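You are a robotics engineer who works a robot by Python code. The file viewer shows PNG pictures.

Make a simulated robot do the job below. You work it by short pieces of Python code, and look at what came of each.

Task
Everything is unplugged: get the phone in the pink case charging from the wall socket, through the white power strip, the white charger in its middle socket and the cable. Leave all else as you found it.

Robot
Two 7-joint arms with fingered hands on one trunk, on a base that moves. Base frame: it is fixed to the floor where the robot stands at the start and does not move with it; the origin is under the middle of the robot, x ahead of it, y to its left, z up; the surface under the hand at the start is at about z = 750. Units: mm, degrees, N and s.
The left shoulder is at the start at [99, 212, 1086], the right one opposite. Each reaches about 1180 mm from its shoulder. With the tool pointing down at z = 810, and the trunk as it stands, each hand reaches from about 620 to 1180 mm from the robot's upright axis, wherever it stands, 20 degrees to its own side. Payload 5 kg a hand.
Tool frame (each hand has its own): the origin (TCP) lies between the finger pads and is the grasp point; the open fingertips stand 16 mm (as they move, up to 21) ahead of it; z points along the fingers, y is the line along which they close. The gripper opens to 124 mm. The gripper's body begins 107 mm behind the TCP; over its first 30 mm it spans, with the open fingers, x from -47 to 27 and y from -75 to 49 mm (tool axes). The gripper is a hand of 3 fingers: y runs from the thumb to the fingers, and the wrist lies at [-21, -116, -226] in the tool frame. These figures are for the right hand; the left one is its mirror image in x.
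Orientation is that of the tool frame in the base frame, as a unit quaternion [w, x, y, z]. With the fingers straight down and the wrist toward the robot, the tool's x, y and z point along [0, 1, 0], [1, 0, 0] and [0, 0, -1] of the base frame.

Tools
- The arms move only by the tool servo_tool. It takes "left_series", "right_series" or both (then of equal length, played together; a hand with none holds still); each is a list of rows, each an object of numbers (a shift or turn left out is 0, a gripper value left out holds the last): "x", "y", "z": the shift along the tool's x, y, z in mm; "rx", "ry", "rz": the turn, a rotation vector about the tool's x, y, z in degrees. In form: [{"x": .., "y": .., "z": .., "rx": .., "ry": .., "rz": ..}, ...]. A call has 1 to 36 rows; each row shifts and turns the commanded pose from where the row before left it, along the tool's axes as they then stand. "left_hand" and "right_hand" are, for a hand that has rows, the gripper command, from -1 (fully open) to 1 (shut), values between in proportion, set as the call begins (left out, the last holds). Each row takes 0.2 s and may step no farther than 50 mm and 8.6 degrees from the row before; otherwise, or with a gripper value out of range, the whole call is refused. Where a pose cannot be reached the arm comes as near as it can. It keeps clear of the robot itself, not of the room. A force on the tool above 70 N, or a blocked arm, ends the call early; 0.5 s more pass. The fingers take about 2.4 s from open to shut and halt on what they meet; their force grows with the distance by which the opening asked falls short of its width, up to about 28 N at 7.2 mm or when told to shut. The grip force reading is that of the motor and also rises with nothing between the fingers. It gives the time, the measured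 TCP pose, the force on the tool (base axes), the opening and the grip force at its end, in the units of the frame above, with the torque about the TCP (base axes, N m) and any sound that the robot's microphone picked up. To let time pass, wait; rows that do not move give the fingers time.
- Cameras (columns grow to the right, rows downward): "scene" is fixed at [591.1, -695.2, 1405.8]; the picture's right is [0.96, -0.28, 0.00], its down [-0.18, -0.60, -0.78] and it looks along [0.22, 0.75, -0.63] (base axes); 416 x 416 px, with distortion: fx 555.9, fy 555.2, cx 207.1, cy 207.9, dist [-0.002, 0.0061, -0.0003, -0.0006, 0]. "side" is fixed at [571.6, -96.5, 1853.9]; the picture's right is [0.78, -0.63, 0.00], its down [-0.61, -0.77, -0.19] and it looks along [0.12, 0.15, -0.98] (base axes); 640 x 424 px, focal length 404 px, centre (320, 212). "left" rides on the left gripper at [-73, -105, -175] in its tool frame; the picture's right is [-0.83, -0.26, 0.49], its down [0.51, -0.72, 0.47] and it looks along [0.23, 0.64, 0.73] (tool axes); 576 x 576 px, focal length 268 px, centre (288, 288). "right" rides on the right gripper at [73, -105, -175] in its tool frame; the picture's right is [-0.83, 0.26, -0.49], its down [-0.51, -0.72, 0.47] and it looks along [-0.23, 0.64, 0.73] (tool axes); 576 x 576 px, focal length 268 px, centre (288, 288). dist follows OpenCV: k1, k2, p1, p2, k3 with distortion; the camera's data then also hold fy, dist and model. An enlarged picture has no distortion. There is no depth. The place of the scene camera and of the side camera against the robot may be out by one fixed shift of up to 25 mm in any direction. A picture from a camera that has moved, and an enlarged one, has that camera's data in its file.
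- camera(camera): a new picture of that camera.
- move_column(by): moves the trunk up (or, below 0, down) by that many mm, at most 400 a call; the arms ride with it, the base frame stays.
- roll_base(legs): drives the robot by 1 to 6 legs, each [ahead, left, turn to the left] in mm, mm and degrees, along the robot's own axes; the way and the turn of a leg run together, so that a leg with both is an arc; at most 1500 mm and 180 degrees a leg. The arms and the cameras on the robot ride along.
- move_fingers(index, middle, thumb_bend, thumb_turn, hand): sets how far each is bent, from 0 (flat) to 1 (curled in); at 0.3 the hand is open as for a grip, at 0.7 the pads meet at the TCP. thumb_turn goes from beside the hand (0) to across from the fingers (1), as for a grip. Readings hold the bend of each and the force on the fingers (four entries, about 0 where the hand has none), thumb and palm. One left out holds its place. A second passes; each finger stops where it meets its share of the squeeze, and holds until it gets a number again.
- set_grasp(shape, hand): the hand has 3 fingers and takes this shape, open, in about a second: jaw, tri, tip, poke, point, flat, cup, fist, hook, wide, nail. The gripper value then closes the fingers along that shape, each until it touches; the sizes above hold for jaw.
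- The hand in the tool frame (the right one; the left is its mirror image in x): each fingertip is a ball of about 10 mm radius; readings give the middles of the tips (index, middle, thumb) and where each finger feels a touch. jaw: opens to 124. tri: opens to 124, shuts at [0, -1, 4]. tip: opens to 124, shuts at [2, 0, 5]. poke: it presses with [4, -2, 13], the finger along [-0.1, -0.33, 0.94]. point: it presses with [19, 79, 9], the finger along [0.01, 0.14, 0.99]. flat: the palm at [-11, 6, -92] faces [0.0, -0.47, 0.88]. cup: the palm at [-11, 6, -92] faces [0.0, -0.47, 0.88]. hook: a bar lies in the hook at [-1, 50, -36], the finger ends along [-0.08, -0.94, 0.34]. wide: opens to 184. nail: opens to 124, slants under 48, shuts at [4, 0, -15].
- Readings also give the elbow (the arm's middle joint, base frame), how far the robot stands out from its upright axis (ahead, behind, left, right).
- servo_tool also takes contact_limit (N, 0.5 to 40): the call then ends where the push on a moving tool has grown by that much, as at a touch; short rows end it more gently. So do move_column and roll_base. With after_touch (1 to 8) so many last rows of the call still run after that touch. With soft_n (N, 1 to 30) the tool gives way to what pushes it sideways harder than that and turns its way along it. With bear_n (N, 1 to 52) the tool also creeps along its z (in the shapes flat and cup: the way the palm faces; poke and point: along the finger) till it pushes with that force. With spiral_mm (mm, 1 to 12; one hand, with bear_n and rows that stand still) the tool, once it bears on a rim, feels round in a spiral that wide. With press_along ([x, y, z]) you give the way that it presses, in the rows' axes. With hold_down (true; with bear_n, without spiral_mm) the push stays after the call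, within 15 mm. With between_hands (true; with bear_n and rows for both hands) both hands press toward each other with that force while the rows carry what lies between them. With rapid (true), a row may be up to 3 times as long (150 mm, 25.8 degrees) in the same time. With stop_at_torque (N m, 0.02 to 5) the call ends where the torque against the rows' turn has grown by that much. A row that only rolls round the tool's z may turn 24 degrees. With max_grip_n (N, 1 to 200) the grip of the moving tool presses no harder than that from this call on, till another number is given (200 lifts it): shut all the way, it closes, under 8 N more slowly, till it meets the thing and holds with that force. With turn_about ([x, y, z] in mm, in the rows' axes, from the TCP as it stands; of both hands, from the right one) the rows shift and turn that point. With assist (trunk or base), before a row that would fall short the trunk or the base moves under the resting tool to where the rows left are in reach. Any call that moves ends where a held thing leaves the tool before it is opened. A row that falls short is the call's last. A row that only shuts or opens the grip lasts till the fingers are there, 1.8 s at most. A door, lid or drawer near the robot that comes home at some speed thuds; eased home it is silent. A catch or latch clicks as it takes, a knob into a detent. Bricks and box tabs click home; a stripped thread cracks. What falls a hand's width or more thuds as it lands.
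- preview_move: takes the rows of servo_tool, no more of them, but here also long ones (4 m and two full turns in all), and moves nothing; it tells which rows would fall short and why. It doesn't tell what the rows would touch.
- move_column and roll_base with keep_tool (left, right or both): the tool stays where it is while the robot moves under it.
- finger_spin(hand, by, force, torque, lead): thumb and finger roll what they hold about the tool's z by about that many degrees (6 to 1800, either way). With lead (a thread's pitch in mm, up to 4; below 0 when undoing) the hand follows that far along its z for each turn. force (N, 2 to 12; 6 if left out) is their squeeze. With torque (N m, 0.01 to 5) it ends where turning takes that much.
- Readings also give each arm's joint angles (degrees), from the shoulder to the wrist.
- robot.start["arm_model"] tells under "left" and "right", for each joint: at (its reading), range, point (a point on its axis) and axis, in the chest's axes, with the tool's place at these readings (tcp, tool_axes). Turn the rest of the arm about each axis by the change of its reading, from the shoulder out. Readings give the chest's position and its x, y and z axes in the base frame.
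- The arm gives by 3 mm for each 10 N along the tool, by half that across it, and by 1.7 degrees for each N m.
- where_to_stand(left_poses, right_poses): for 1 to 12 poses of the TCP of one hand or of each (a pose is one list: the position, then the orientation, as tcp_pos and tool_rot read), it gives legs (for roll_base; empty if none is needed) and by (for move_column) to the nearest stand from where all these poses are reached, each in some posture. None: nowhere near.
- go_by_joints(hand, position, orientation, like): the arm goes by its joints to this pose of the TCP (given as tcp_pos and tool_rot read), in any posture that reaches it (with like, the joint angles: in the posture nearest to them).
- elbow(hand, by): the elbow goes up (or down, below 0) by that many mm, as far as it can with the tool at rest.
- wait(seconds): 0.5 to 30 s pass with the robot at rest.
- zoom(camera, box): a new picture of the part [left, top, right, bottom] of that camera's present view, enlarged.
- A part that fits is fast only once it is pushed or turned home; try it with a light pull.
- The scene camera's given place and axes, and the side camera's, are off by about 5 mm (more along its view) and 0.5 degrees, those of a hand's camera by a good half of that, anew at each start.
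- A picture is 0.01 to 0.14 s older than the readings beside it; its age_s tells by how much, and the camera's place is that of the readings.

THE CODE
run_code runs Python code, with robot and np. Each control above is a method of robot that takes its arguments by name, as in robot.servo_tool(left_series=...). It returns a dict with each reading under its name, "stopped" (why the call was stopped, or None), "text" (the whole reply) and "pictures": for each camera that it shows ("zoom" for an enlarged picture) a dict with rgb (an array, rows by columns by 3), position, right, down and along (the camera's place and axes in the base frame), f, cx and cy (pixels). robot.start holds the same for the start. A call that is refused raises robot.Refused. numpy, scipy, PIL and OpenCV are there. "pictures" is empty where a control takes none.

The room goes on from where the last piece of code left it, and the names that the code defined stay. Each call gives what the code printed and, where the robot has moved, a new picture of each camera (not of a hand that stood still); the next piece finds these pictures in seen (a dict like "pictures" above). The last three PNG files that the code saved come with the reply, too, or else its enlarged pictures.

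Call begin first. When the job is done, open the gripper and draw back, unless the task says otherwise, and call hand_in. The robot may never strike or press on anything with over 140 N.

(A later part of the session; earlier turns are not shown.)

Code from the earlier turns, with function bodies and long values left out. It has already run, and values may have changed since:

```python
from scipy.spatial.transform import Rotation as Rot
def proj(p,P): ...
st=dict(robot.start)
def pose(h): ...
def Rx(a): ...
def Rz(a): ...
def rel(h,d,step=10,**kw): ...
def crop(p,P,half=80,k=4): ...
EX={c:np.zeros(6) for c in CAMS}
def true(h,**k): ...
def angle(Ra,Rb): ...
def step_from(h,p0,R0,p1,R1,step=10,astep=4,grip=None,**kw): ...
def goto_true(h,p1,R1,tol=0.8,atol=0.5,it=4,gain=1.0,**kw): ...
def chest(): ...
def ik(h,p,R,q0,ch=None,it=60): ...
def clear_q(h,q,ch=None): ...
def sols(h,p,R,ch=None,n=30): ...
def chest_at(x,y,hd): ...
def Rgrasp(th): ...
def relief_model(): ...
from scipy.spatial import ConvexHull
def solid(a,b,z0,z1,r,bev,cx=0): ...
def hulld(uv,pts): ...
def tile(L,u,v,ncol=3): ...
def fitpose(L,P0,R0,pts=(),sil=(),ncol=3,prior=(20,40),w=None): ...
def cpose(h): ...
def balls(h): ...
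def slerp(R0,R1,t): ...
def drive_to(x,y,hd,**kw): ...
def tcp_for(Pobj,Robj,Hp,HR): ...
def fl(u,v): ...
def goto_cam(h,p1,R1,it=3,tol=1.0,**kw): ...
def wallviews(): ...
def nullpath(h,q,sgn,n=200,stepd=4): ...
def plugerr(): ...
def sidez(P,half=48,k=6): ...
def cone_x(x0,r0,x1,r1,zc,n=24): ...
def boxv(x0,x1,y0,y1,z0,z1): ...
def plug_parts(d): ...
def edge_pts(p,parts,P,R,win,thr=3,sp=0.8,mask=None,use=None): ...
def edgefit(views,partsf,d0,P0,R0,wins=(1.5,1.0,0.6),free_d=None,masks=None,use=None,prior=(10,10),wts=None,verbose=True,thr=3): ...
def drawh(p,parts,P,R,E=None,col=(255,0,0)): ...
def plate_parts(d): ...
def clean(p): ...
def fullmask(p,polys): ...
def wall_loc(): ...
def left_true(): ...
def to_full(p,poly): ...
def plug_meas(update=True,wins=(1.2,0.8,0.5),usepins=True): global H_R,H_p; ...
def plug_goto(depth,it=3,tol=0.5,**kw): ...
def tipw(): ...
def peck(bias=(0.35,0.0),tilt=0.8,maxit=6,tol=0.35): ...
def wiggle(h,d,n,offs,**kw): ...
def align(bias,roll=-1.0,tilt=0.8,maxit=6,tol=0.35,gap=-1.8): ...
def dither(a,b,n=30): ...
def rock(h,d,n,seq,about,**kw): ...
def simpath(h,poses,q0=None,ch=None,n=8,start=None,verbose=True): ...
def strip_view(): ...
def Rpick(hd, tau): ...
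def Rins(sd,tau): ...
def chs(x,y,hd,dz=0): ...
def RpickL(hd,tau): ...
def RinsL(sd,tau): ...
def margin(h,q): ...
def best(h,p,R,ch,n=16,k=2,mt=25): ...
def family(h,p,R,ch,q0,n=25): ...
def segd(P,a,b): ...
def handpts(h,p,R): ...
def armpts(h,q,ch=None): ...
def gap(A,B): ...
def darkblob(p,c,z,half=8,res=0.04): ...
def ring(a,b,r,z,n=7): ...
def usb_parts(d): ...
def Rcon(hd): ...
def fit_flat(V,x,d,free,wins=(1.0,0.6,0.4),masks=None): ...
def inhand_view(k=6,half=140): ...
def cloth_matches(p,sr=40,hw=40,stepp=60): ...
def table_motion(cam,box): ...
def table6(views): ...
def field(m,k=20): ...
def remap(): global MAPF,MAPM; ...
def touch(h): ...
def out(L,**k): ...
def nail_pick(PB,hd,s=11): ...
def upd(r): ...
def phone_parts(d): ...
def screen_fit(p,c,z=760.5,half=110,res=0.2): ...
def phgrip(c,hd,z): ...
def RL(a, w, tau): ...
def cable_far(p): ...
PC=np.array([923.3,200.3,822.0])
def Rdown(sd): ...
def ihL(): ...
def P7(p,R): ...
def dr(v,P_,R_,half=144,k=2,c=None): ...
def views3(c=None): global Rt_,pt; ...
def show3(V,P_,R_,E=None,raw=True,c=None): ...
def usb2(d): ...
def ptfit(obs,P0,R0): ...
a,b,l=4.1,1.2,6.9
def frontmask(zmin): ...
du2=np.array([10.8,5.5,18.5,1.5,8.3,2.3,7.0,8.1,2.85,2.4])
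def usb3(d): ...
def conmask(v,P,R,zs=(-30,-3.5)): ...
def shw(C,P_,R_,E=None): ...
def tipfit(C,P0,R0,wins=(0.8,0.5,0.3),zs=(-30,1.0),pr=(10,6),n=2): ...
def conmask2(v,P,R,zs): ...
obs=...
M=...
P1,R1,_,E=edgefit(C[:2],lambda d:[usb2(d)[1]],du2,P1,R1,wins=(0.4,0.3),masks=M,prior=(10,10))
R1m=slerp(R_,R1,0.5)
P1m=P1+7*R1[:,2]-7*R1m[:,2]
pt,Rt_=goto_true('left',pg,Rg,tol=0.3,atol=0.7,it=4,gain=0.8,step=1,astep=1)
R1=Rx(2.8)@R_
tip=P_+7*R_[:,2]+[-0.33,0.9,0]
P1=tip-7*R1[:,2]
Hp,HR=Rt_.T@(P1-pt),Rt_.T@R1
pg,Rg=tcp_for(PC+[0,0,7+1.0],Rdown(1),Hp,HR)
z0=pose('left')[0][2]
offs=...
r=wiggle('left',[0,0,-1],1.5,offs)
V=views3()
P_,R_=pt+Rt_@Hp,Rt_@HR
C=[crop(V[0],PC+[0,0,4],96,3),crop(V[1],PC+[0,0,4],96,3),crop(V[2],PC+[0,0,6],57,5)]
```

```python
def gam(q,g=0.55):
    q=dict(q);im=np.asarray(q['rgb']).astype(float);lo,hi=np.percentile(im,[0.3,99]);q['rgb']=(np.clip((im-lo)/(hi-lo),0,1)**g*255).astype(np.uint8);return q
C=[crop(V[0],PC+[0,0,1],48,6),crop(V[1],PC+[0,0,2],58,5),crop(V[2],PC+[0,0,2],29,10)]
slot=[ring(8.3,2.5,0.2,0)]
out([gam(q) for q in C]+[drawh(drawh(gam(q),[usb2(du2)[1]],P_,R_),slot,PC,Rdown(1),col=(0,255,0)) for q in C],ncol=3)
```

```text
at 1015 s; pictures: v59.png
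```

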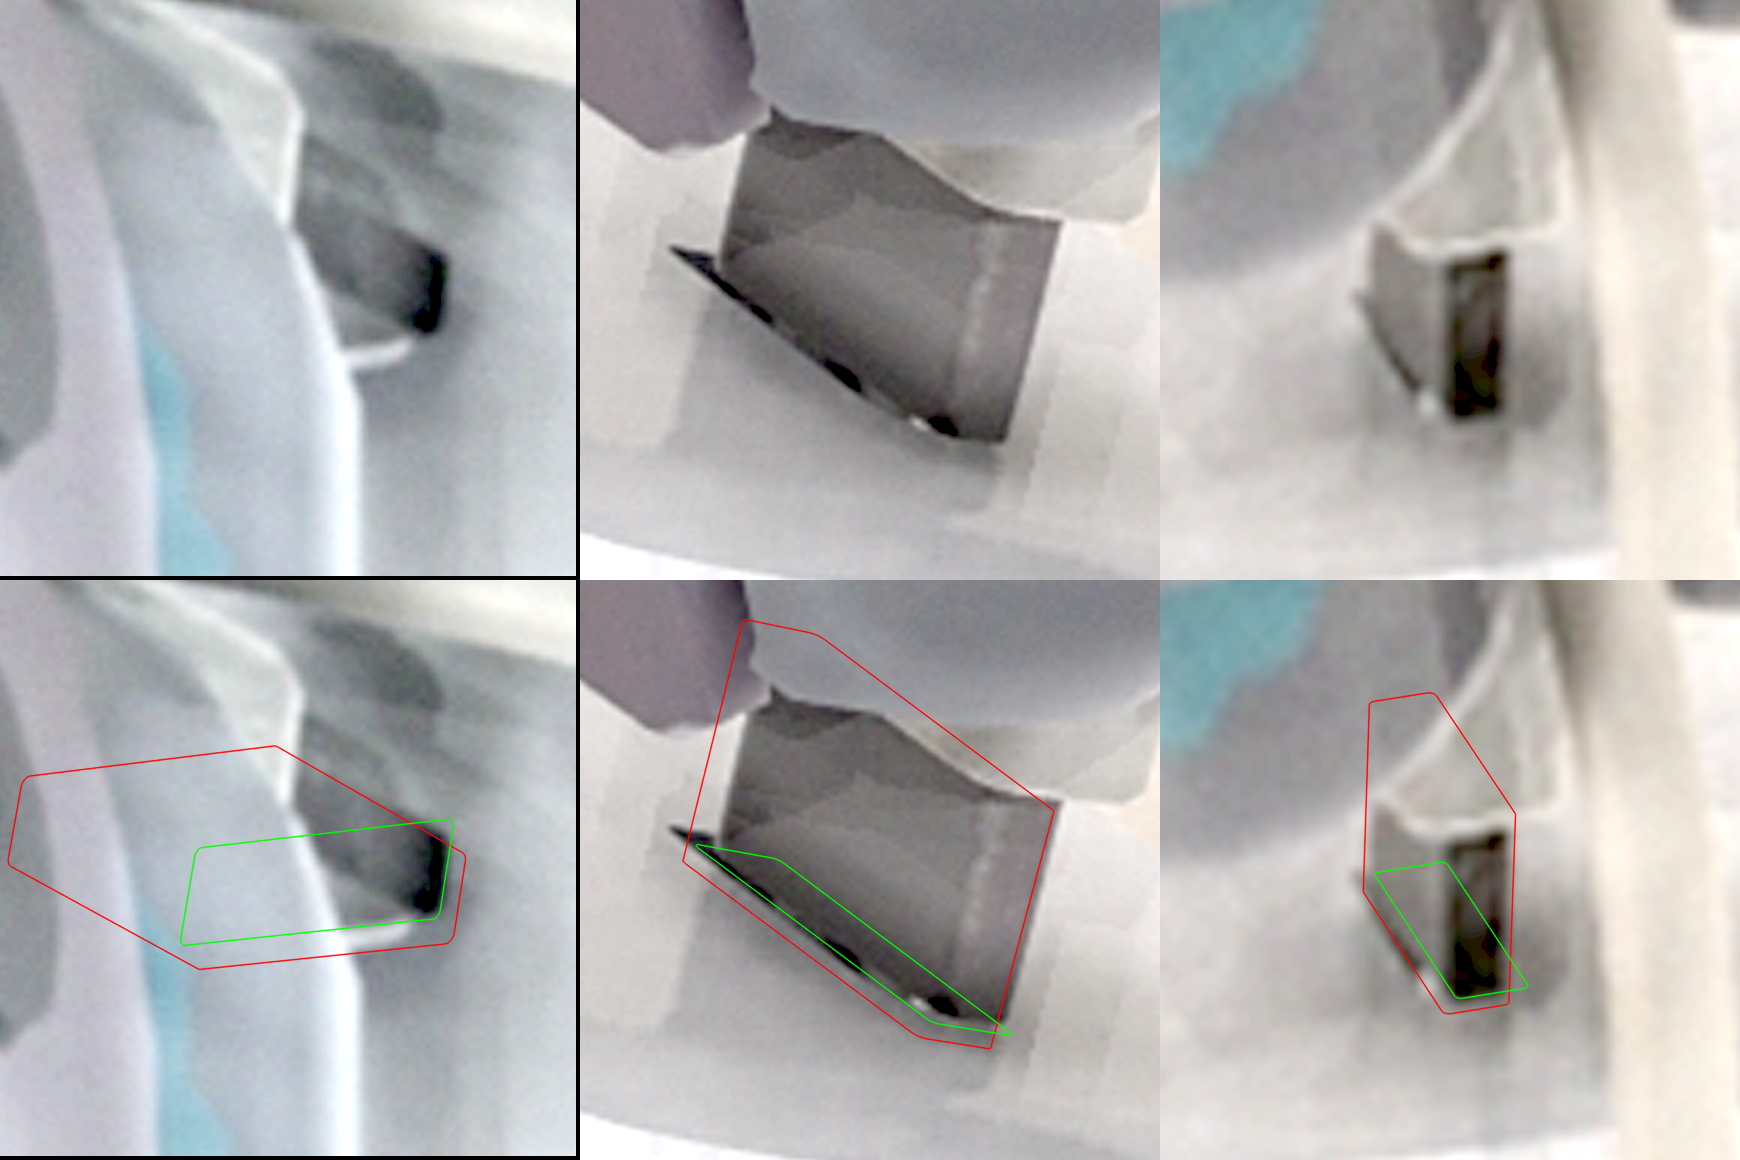

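```python
p,R=pose('left');tipP=p+R@(Hp+7*HR[:,2])
pg=tipP+Rz(3)@(p-tipP)+[0.1,0.3,0]
step_from('left',p,R,pg,Rz(3)@R,step=1,astep=1.5)
z0=pose('left')[0][2]
offs=[(0,0,0),(0,0,0),(0.4,0,0),(0,0.6,0),(-0.4,0,0),(0,-0.3,0),(0.4,0.3,0),(0,0.6,0),(-0.4,0.3,0),(0,0,0),(0,0,0)]
r=wiggle('left',[0,0,-1],3.5,offs);print(r['stopped'],pose('left')[0][2]-z0,st['left_ft_force'])
V=views3();P_,R_=pt+Rt_@Hp,Rt_@HR;print(P_+7*R_[:,2]-PC,angle(R_,Rdown(1)))
def shw2(V):
    C=[crop(V[0],PC+[0,0,3],72,4),crop(V[1],PC+[0,0,3],96,3),crop(V[2],PC+[0,0,5],48,6)]
    out([gam(q) for q in C]+[drawh(drawh(gam(q),usb2(du2),P_,R_),slot,PC,Rdown(1),col=(0,255,0)) for q in C],ncol=3);return C
C=shw2(V);print(touch('left'),st['left_finger forces'],st['left_ft_force'])
```

```text
None -0.20000000000004547 [-0.1, -0.1, 0.6]
[-0.83 -0.07 -0.37] 3.174036062708998
['left_touch: [[0.3, 2.8, 5.7], -, [0.8, -1.5, 5.6]]'] [9.7, 0.0, 0.0, 0.0, 8.9, 0.1] [-0.1, -0.1, 0.6]
at 1018 s; pictures: scene, left, side, v60.png
```

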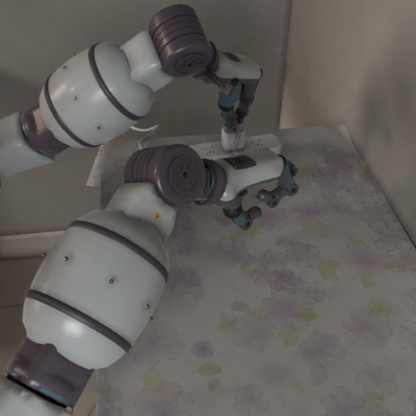

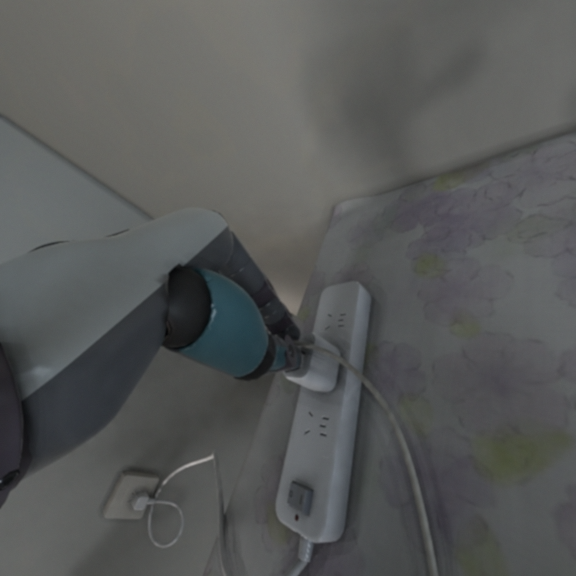

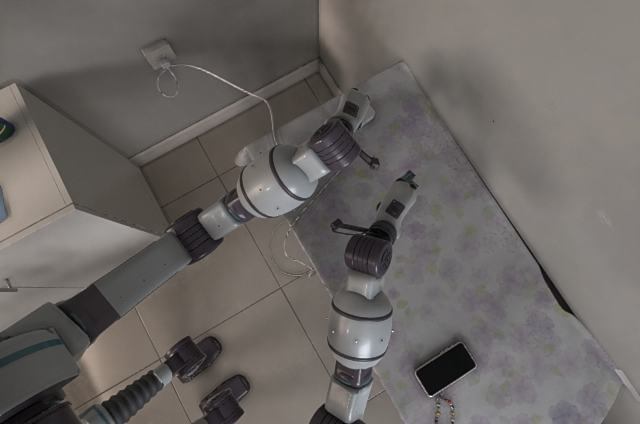

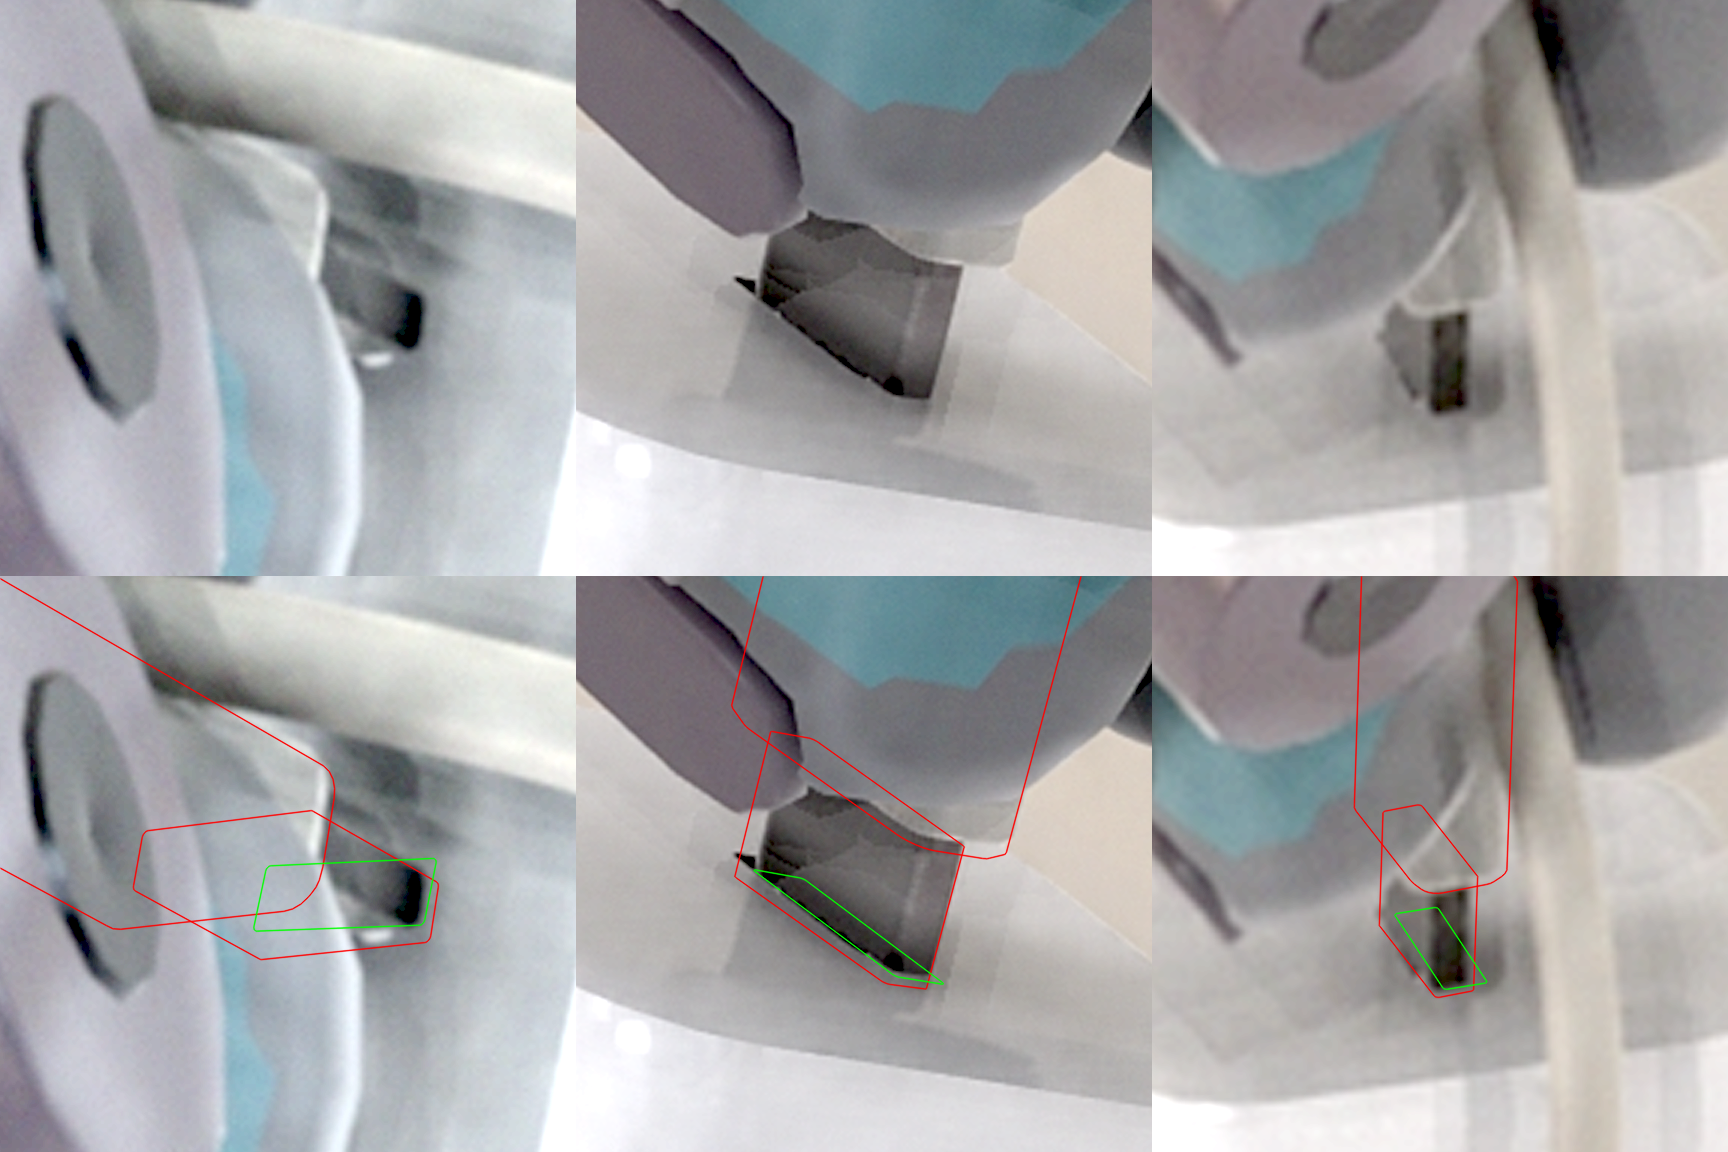

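```python
rel('left',[0,0.5,3.2],step=1.6)
V=views3();P_,R_=pt+Rt_@Hp,Rt_@HR;print(P_+7*R_[:,2]-PC,angle(R_,Rdown(1)))
C=shw2(V);print(touch('left'),st['left_finger forces'],st['left_ft_force'],EX['left'],EX['right'])
```

```text
[-0.58 -0.19  0.71] 3.1779978790962997
['left_touch: [[1.2, 3.6, 5.8], -, [1.0, -1.5, 6.2]]'] [6.9, 0.1, 0.1, 0.0, 6.5, 0.0] [0.1, 0.4, -0.2] [ 0.83 -1.83 -0.45  0.18  0.2  -0.  ] [-0.05 -0.86  0.7   0.01  0.02  0.12]
at 1020 s; pictures: scene, side, v61.png
```

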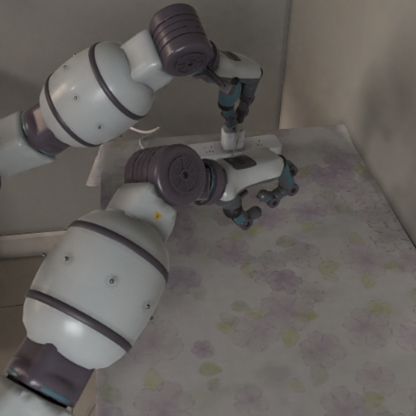

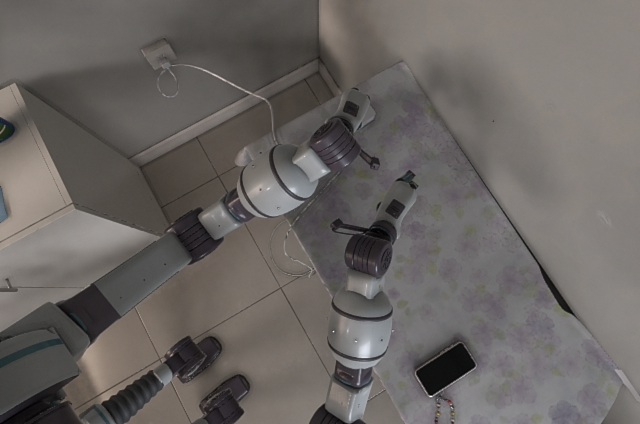

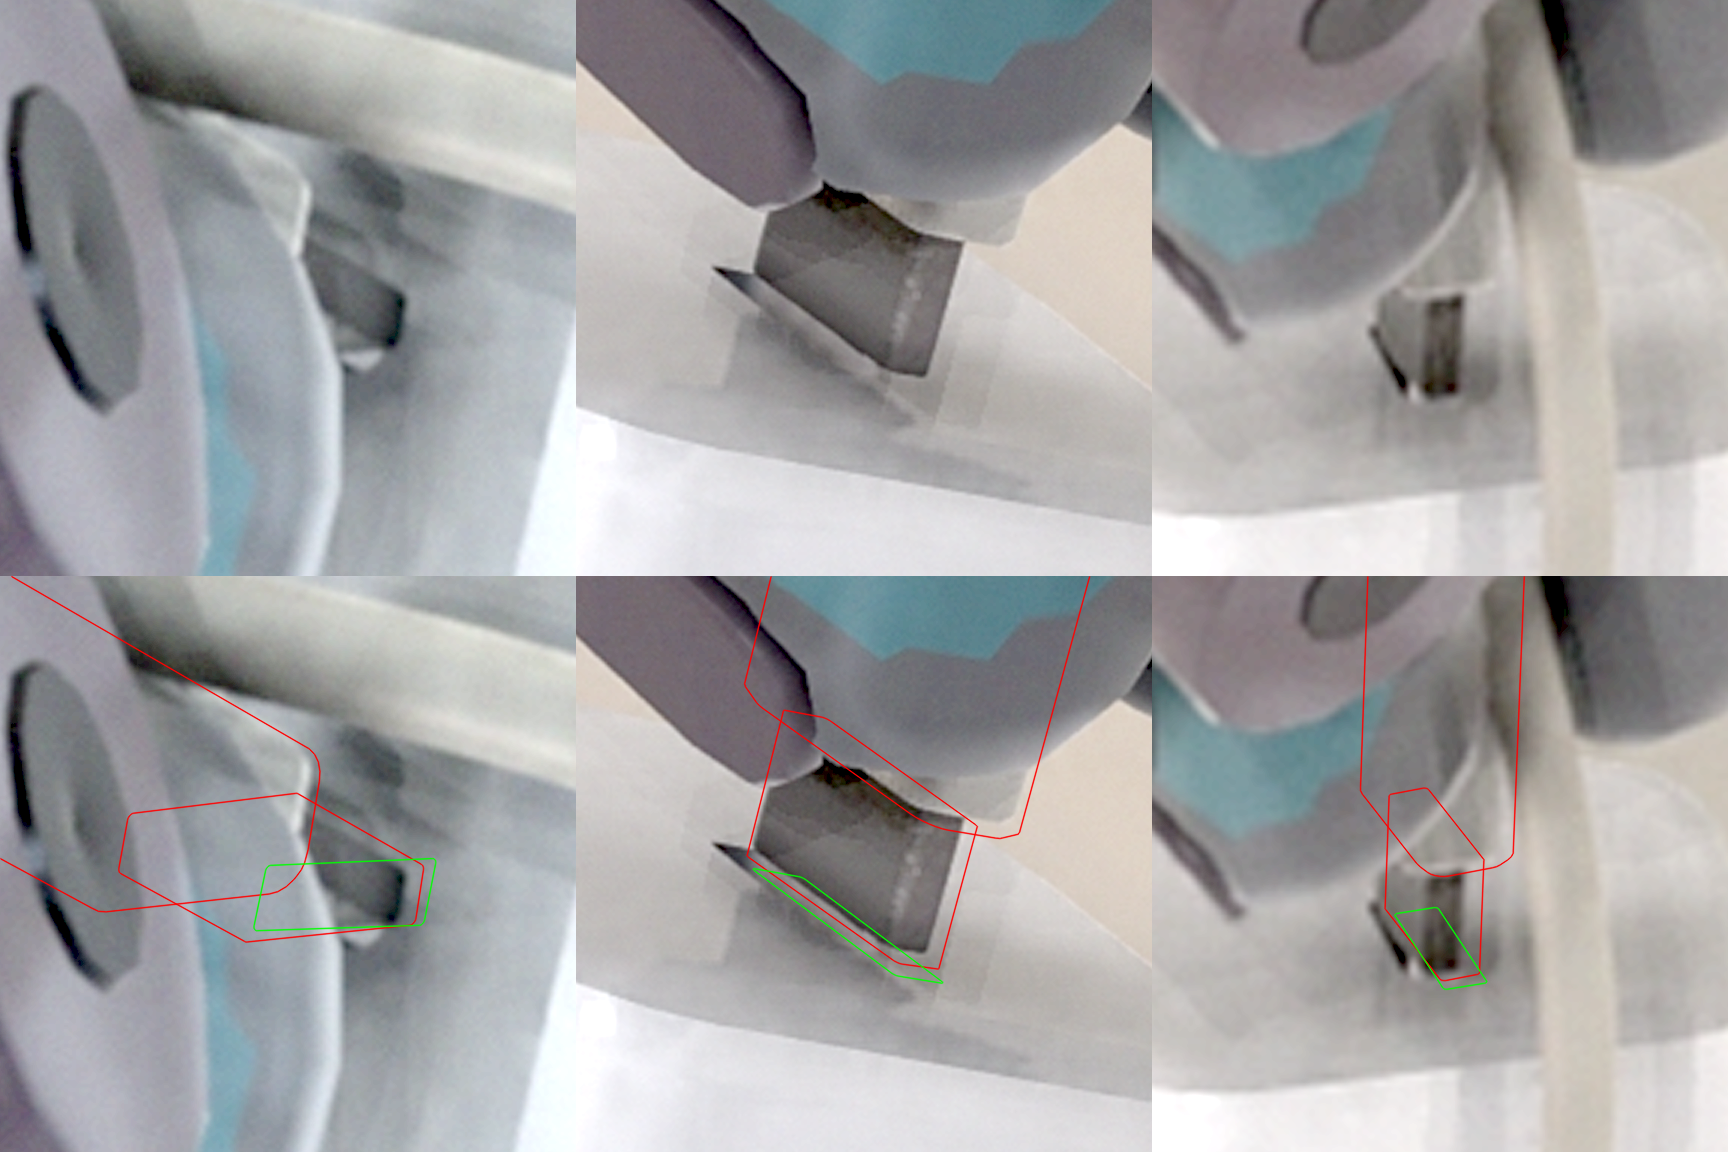

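```python
rel('left',[0,0,5],step=2.5)
V=views3(PC+[0,0,3]);P_,R_=pt+Rt_@Hp,Rt_@HR;print(P_+7*R_[:,2]-PC,angle(R_,Rdown(1)))
C=shw2(V)
Va=V
upd(robot.wait(seconds=2))
V=views3(PC+[0,0,3]);P_,R_=pt+Rt_@Hp,Rt_@HR
C=shw2(V);print(touch('left'),st['left_finger forces'],st['left_ft_force'],EX['left'],EX['right'])
out([drawh(gam(v),slot,PC,Rdown(1),col=(0,255,0)) for v in V],ncol=3)
```

```text
[-0.67 -0.13  6.48] 3.140922900465401
['left_touch: [[0.6, 2.7, 6.1], -, [1.1, -2.3, 5.8]]'] [6.8, 0.0, 0.0, 0.1, 6.4, 0.1] [-1.2, 0.7, -0.6] [ 0.8  -1.7  -0.64  0.19  0.17  0.09] [-0.07 -0.83  0.72  0.01  0.02  0.12]
at 1022 s; pictures: scene, left, side, v62.png, v63.png, v64.png
```

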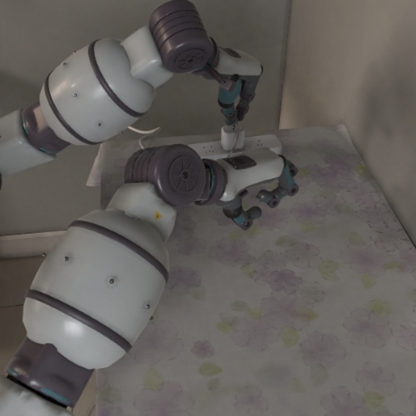

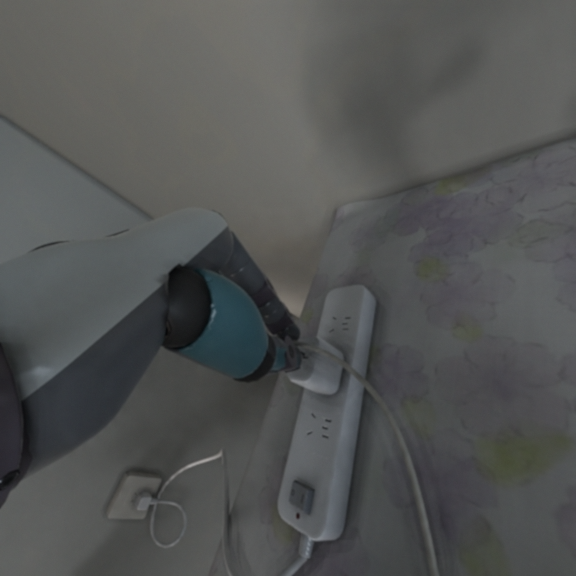

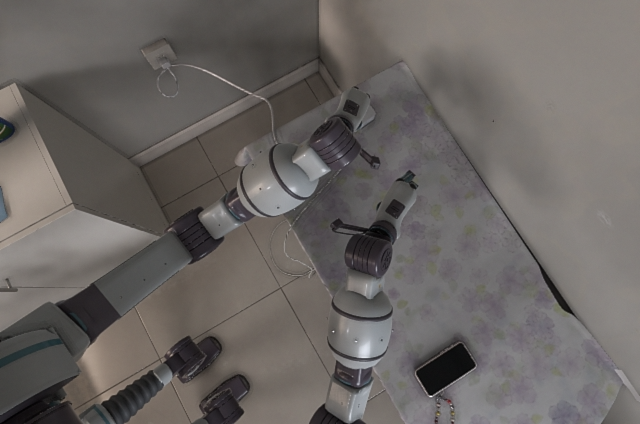

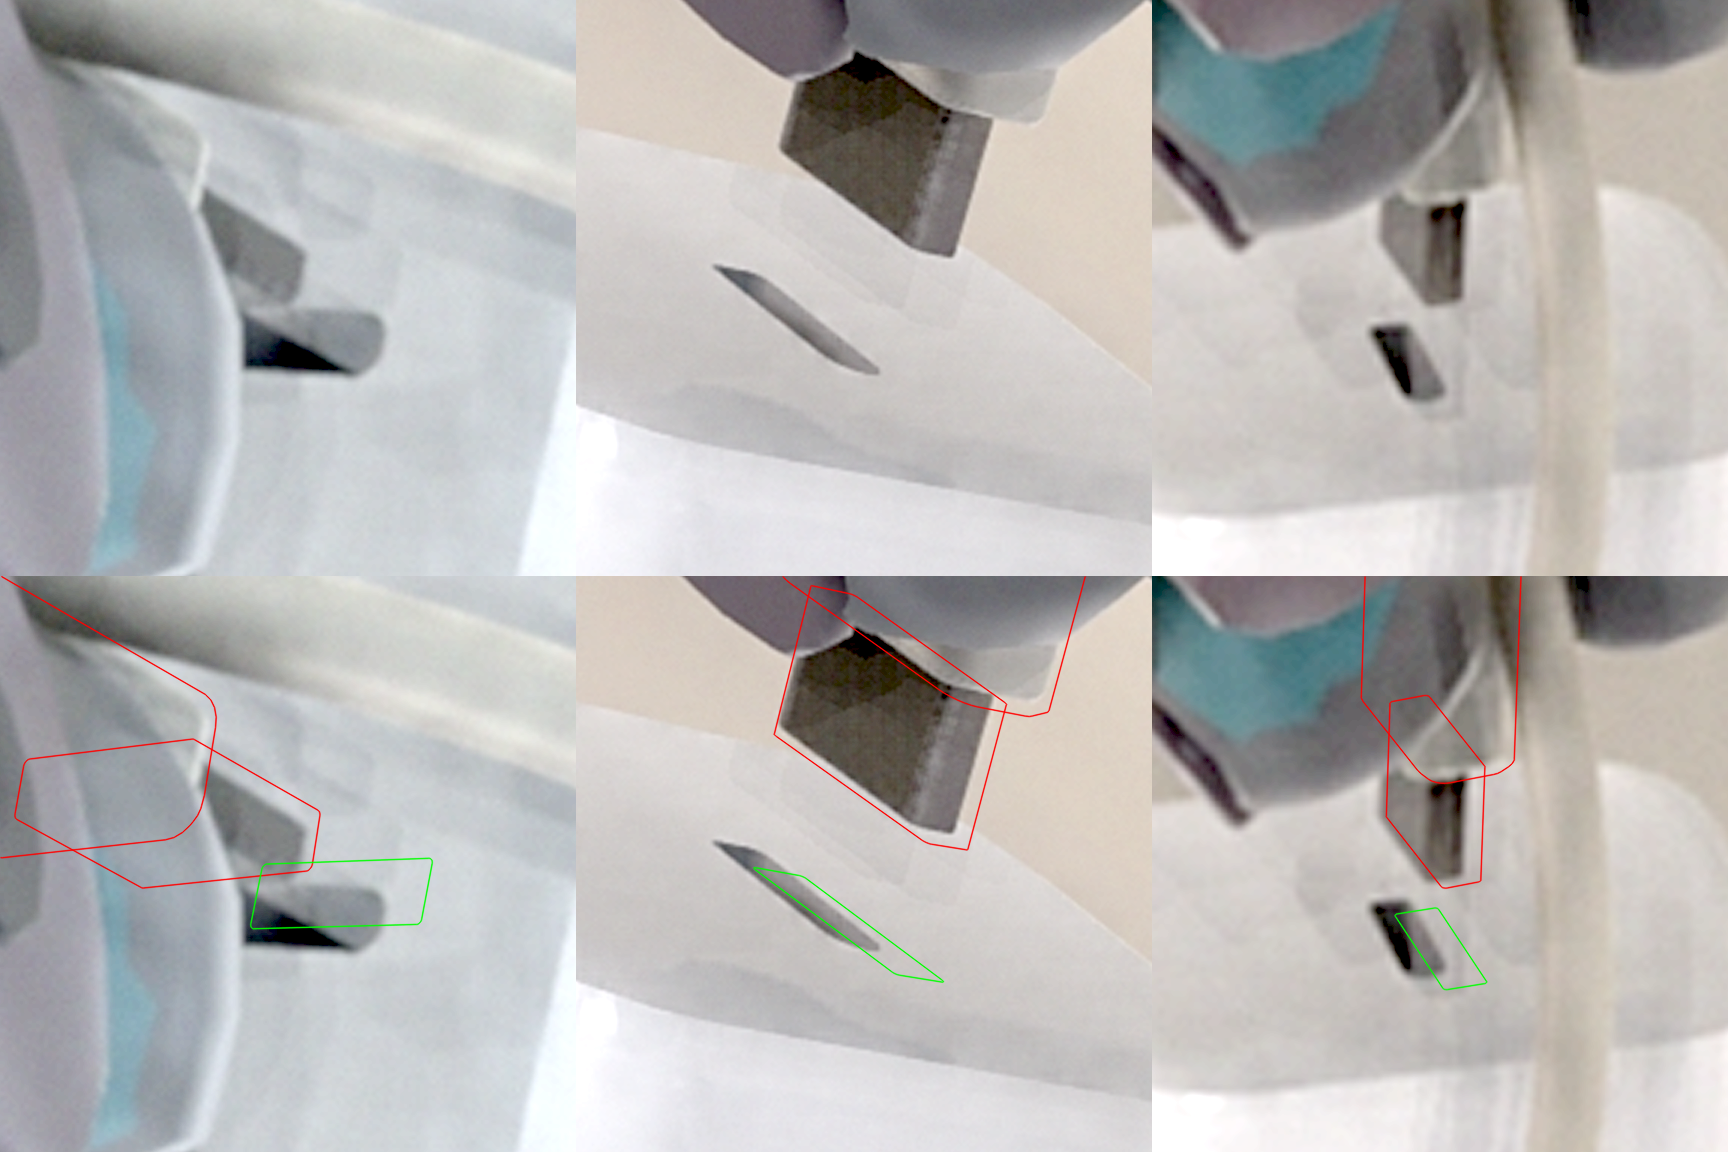

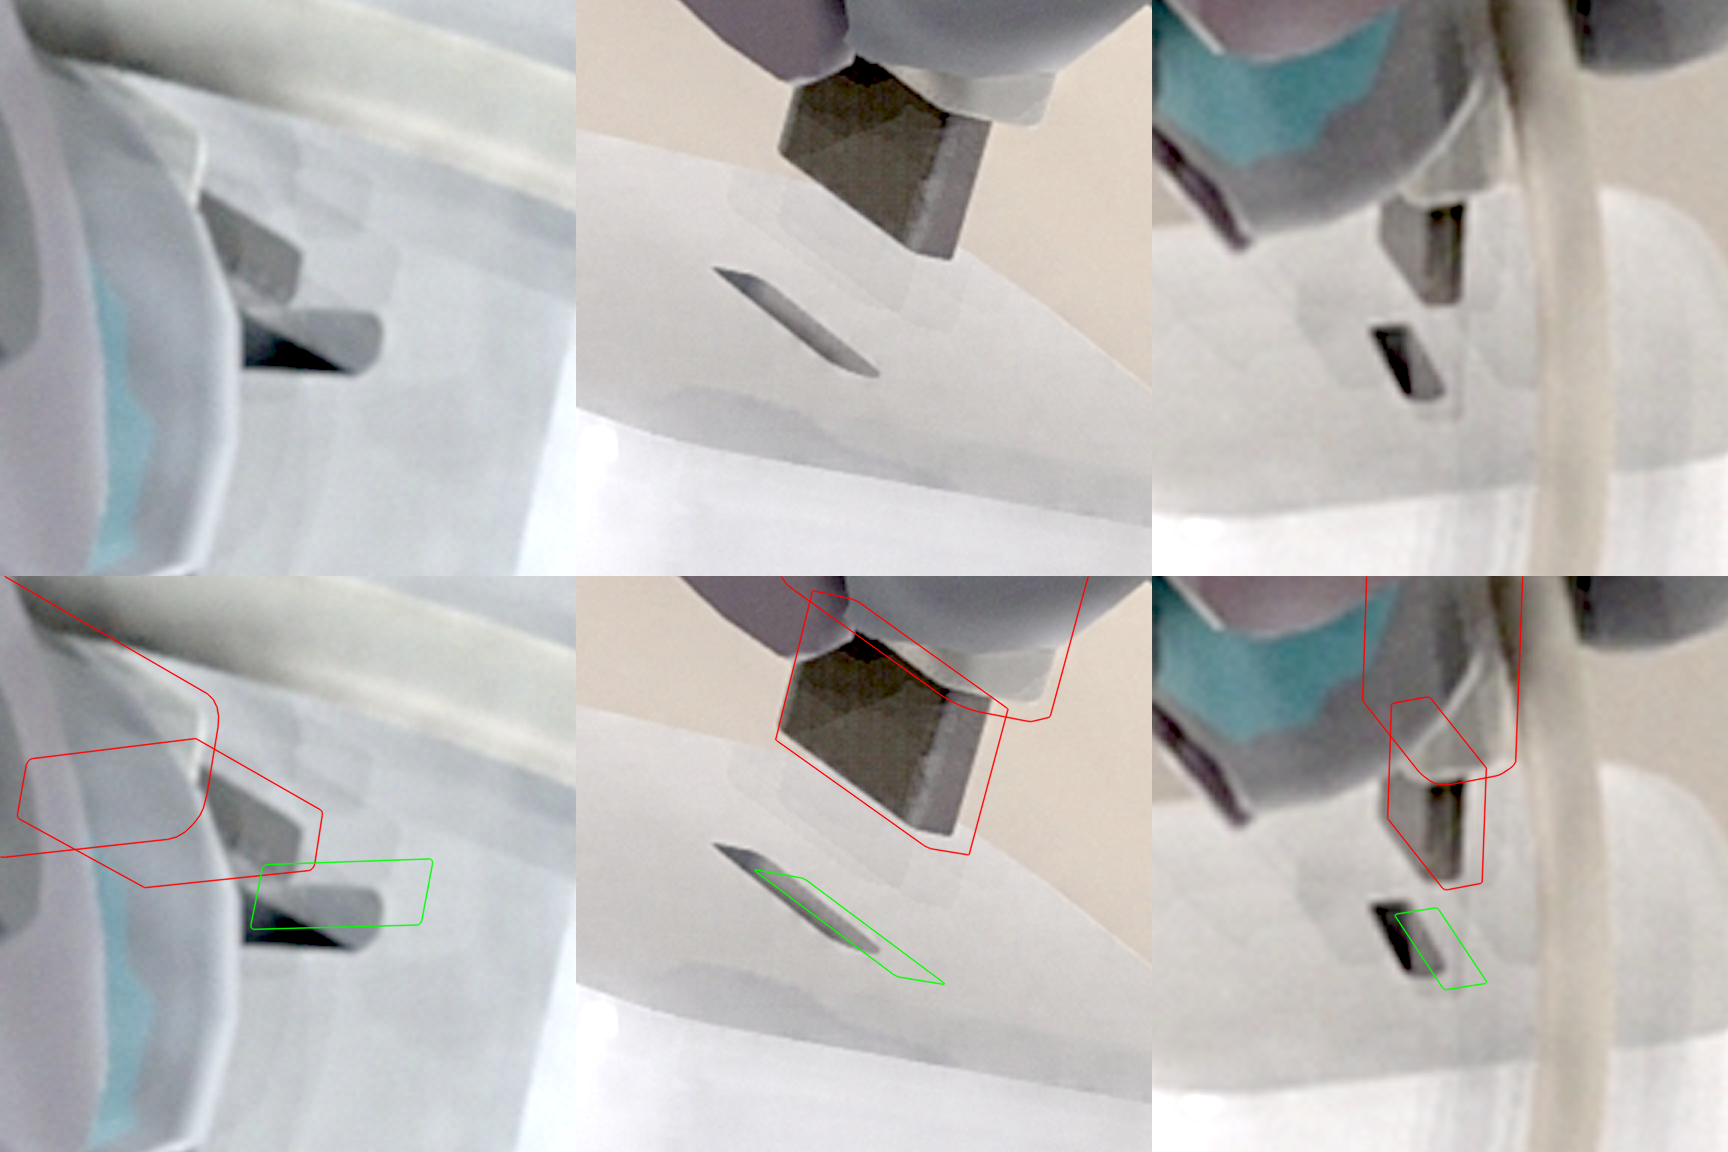

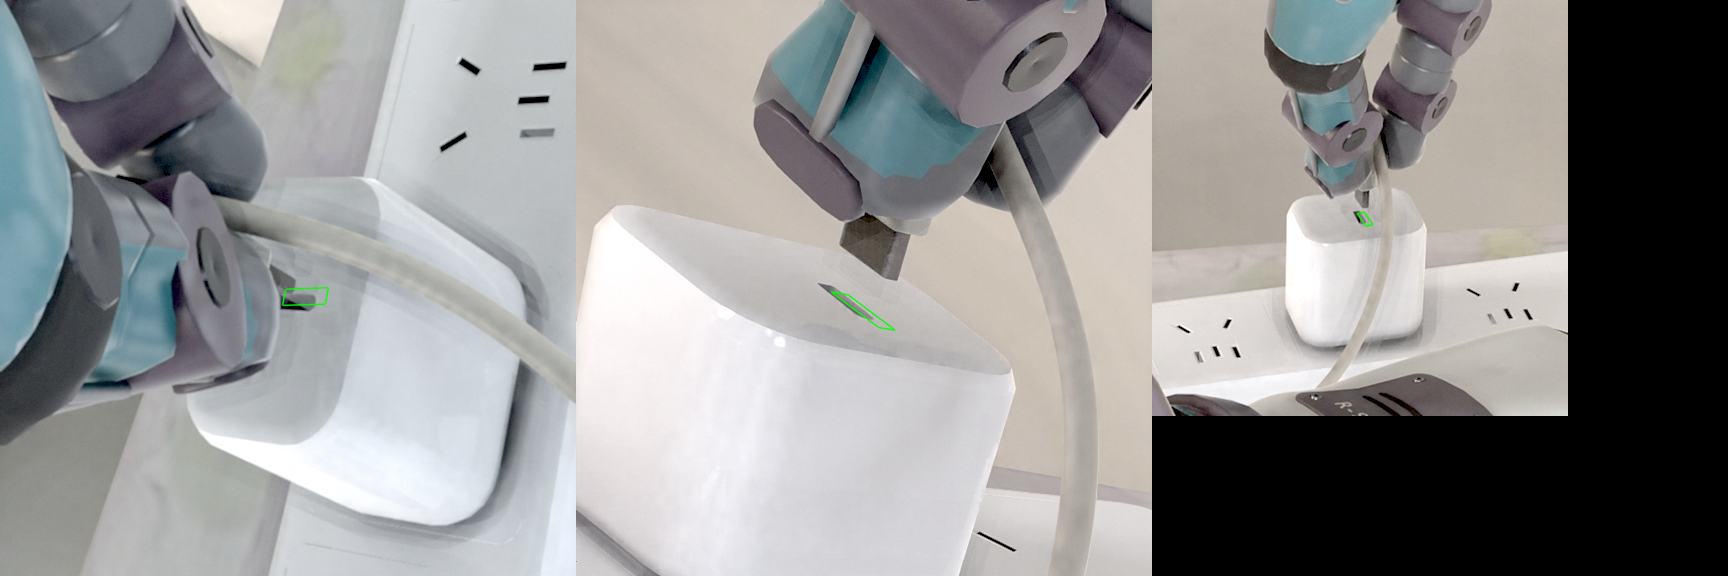

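```python
def cam_fix(v,Pw,uv):
    pass
PC0=PC.copy()
du3=du2.copy();du3[4:7]=[7.9,2.05,7.0]
tipm=P_+7*R_[:,2]+[-0.64,-0.05,0.65];R1=Rz(-3)@R_;P1=tipm-7*R1[:,2]
M=[[[(0,0),(576,0),(576,170),(210,170),(205,215),(245,290),(245,305),(576,300),(576,576),(0,576)]],[[(0,0),(576,0),(576,125),(330,115),(290,70),(200,90),(0,90)]]]
Cg=[gam(q) for q in C]
P1,R1,d_,E=edgefit(Cg[:2],lambda d:[usb2(d)[1]],du3,P1,R1,wins=(0.4,0.3,0.2),masks=M,prior=(10,10),free_d=[4,5])
print(P1+7*R1[:,2]-PC0,Rot.from_matrix(R1@Rdown(1).T).as_rotvec(degrees=True),d_[4:6])
slotp=lambda d:[ring(d[0],d[1],d[1]/2*0.98,0)]
Ps,Rs,ds,Es=edgefit(Cg[:2],slotp,[8.3,2.5],PC0+[-0.8,2.05,0],Rdown(1),wins=(0.4,0.3,0.2),masks=[[[(0,0),(250,0),(250,576),(0,576)]],[]],prior=(10,1),free_d=[0,1])
print(Ps-PC0,ds)
out([drawh(drawh(q,[usb2(d_)[1]],P1,R1,E[i] if i<2 else None),slotp(ds),Ps,Rs,Es[i] if i<2 else None,col=(0,0,255)) for i,q in enumerate(Cg)],ncol=3)
```

```text
edgefit n [7, 25] med 0.009 dP [ 0.28  0.06 -0.05] dR [0.14 1.23 0.04]
[-1.08 -0.06  6.93] [0.03 1.22 0.19] [7.78 2.12]
edgefit n [14, 24] med 0.028 dP [-0.07 -0.04 -0.01] dR [ 0.02 -0.   -0.01]
[-0.87  2.01 -0.01] [8.49 2.39]
at 1022 s; pictures: v65.png
```

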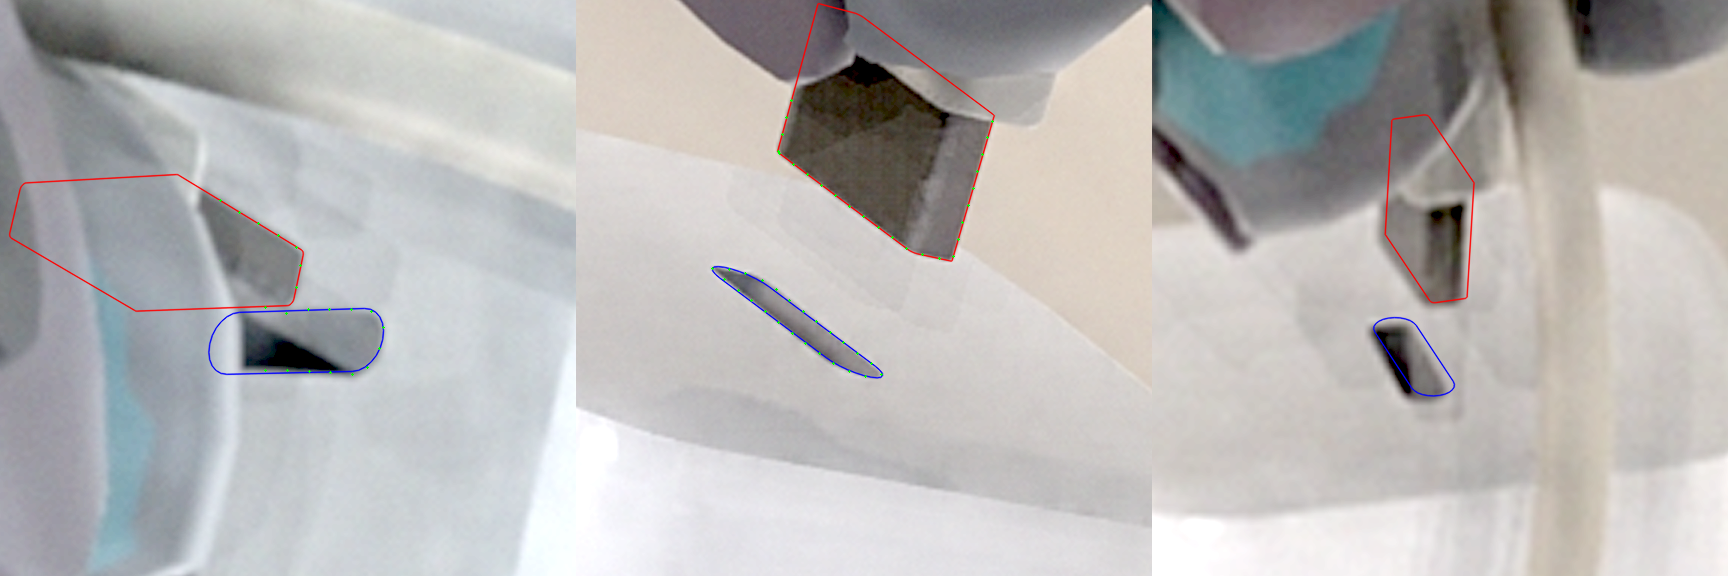

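```python
PC=Ps.copy();PC[2]=PC0[2];du2[4:6]=[7.85,2.1]
slot=slotp([8.45,2.4])
Hp,HR=Rt_.T@(P1-pt),Rt_.T@R1
def tip_servo(h,target,Rt,tol=0.2,it=4,gain=0.7):
    for i in range(it+1):
        p,R=true(h,verbose=False);tip=p+R@(Hp+7*HR[:,2]);e=target-tip;print('  tip err',e)
        if np.linalg.norm(e[:2])<tol and abs(e[2])<0.6 or i==it: break
        g=gain if np.linalg.norm(e)<2 else 1
        step_from(h,p,R,p+g*e,R,step=2)
    return p,R
pt,Rt_=tip_servo('left',PC+[0,0.1,2.0],Rdown(1))
V=views3(PC+[0,0,3]);P_,R_=pt+Rt_@Hp,Rt_@HR;print(P_+7*R_[:,2]-PC,angle(R_,Rdown(1)))
C=shw2(V);print(touch('left'),st['left_finger forces'],st['left_ft_force'])
```

```text
tip err [ 0.24  2.19 -4.92]
  tip err [-0.61 -0.83  0.63]
  tip err [-0.3   0.09 -0.35]
  tip err [-0.35  0.11 -0.34]
  tip err [-0.37  0.13 -0.35]
[0.38 0.03 2.27] 1.2373519448921575
['left_touch: [[-0.3, 2.7, 5.4], -, [1.1, -2.6, 6.4]]'] [6.8, 0.1, 0.0, 0.0, 6.2, 0.1] [-0.1, -0.5, -0.1]
at 1024 s; pictures: scene, left, side, v66.png
```

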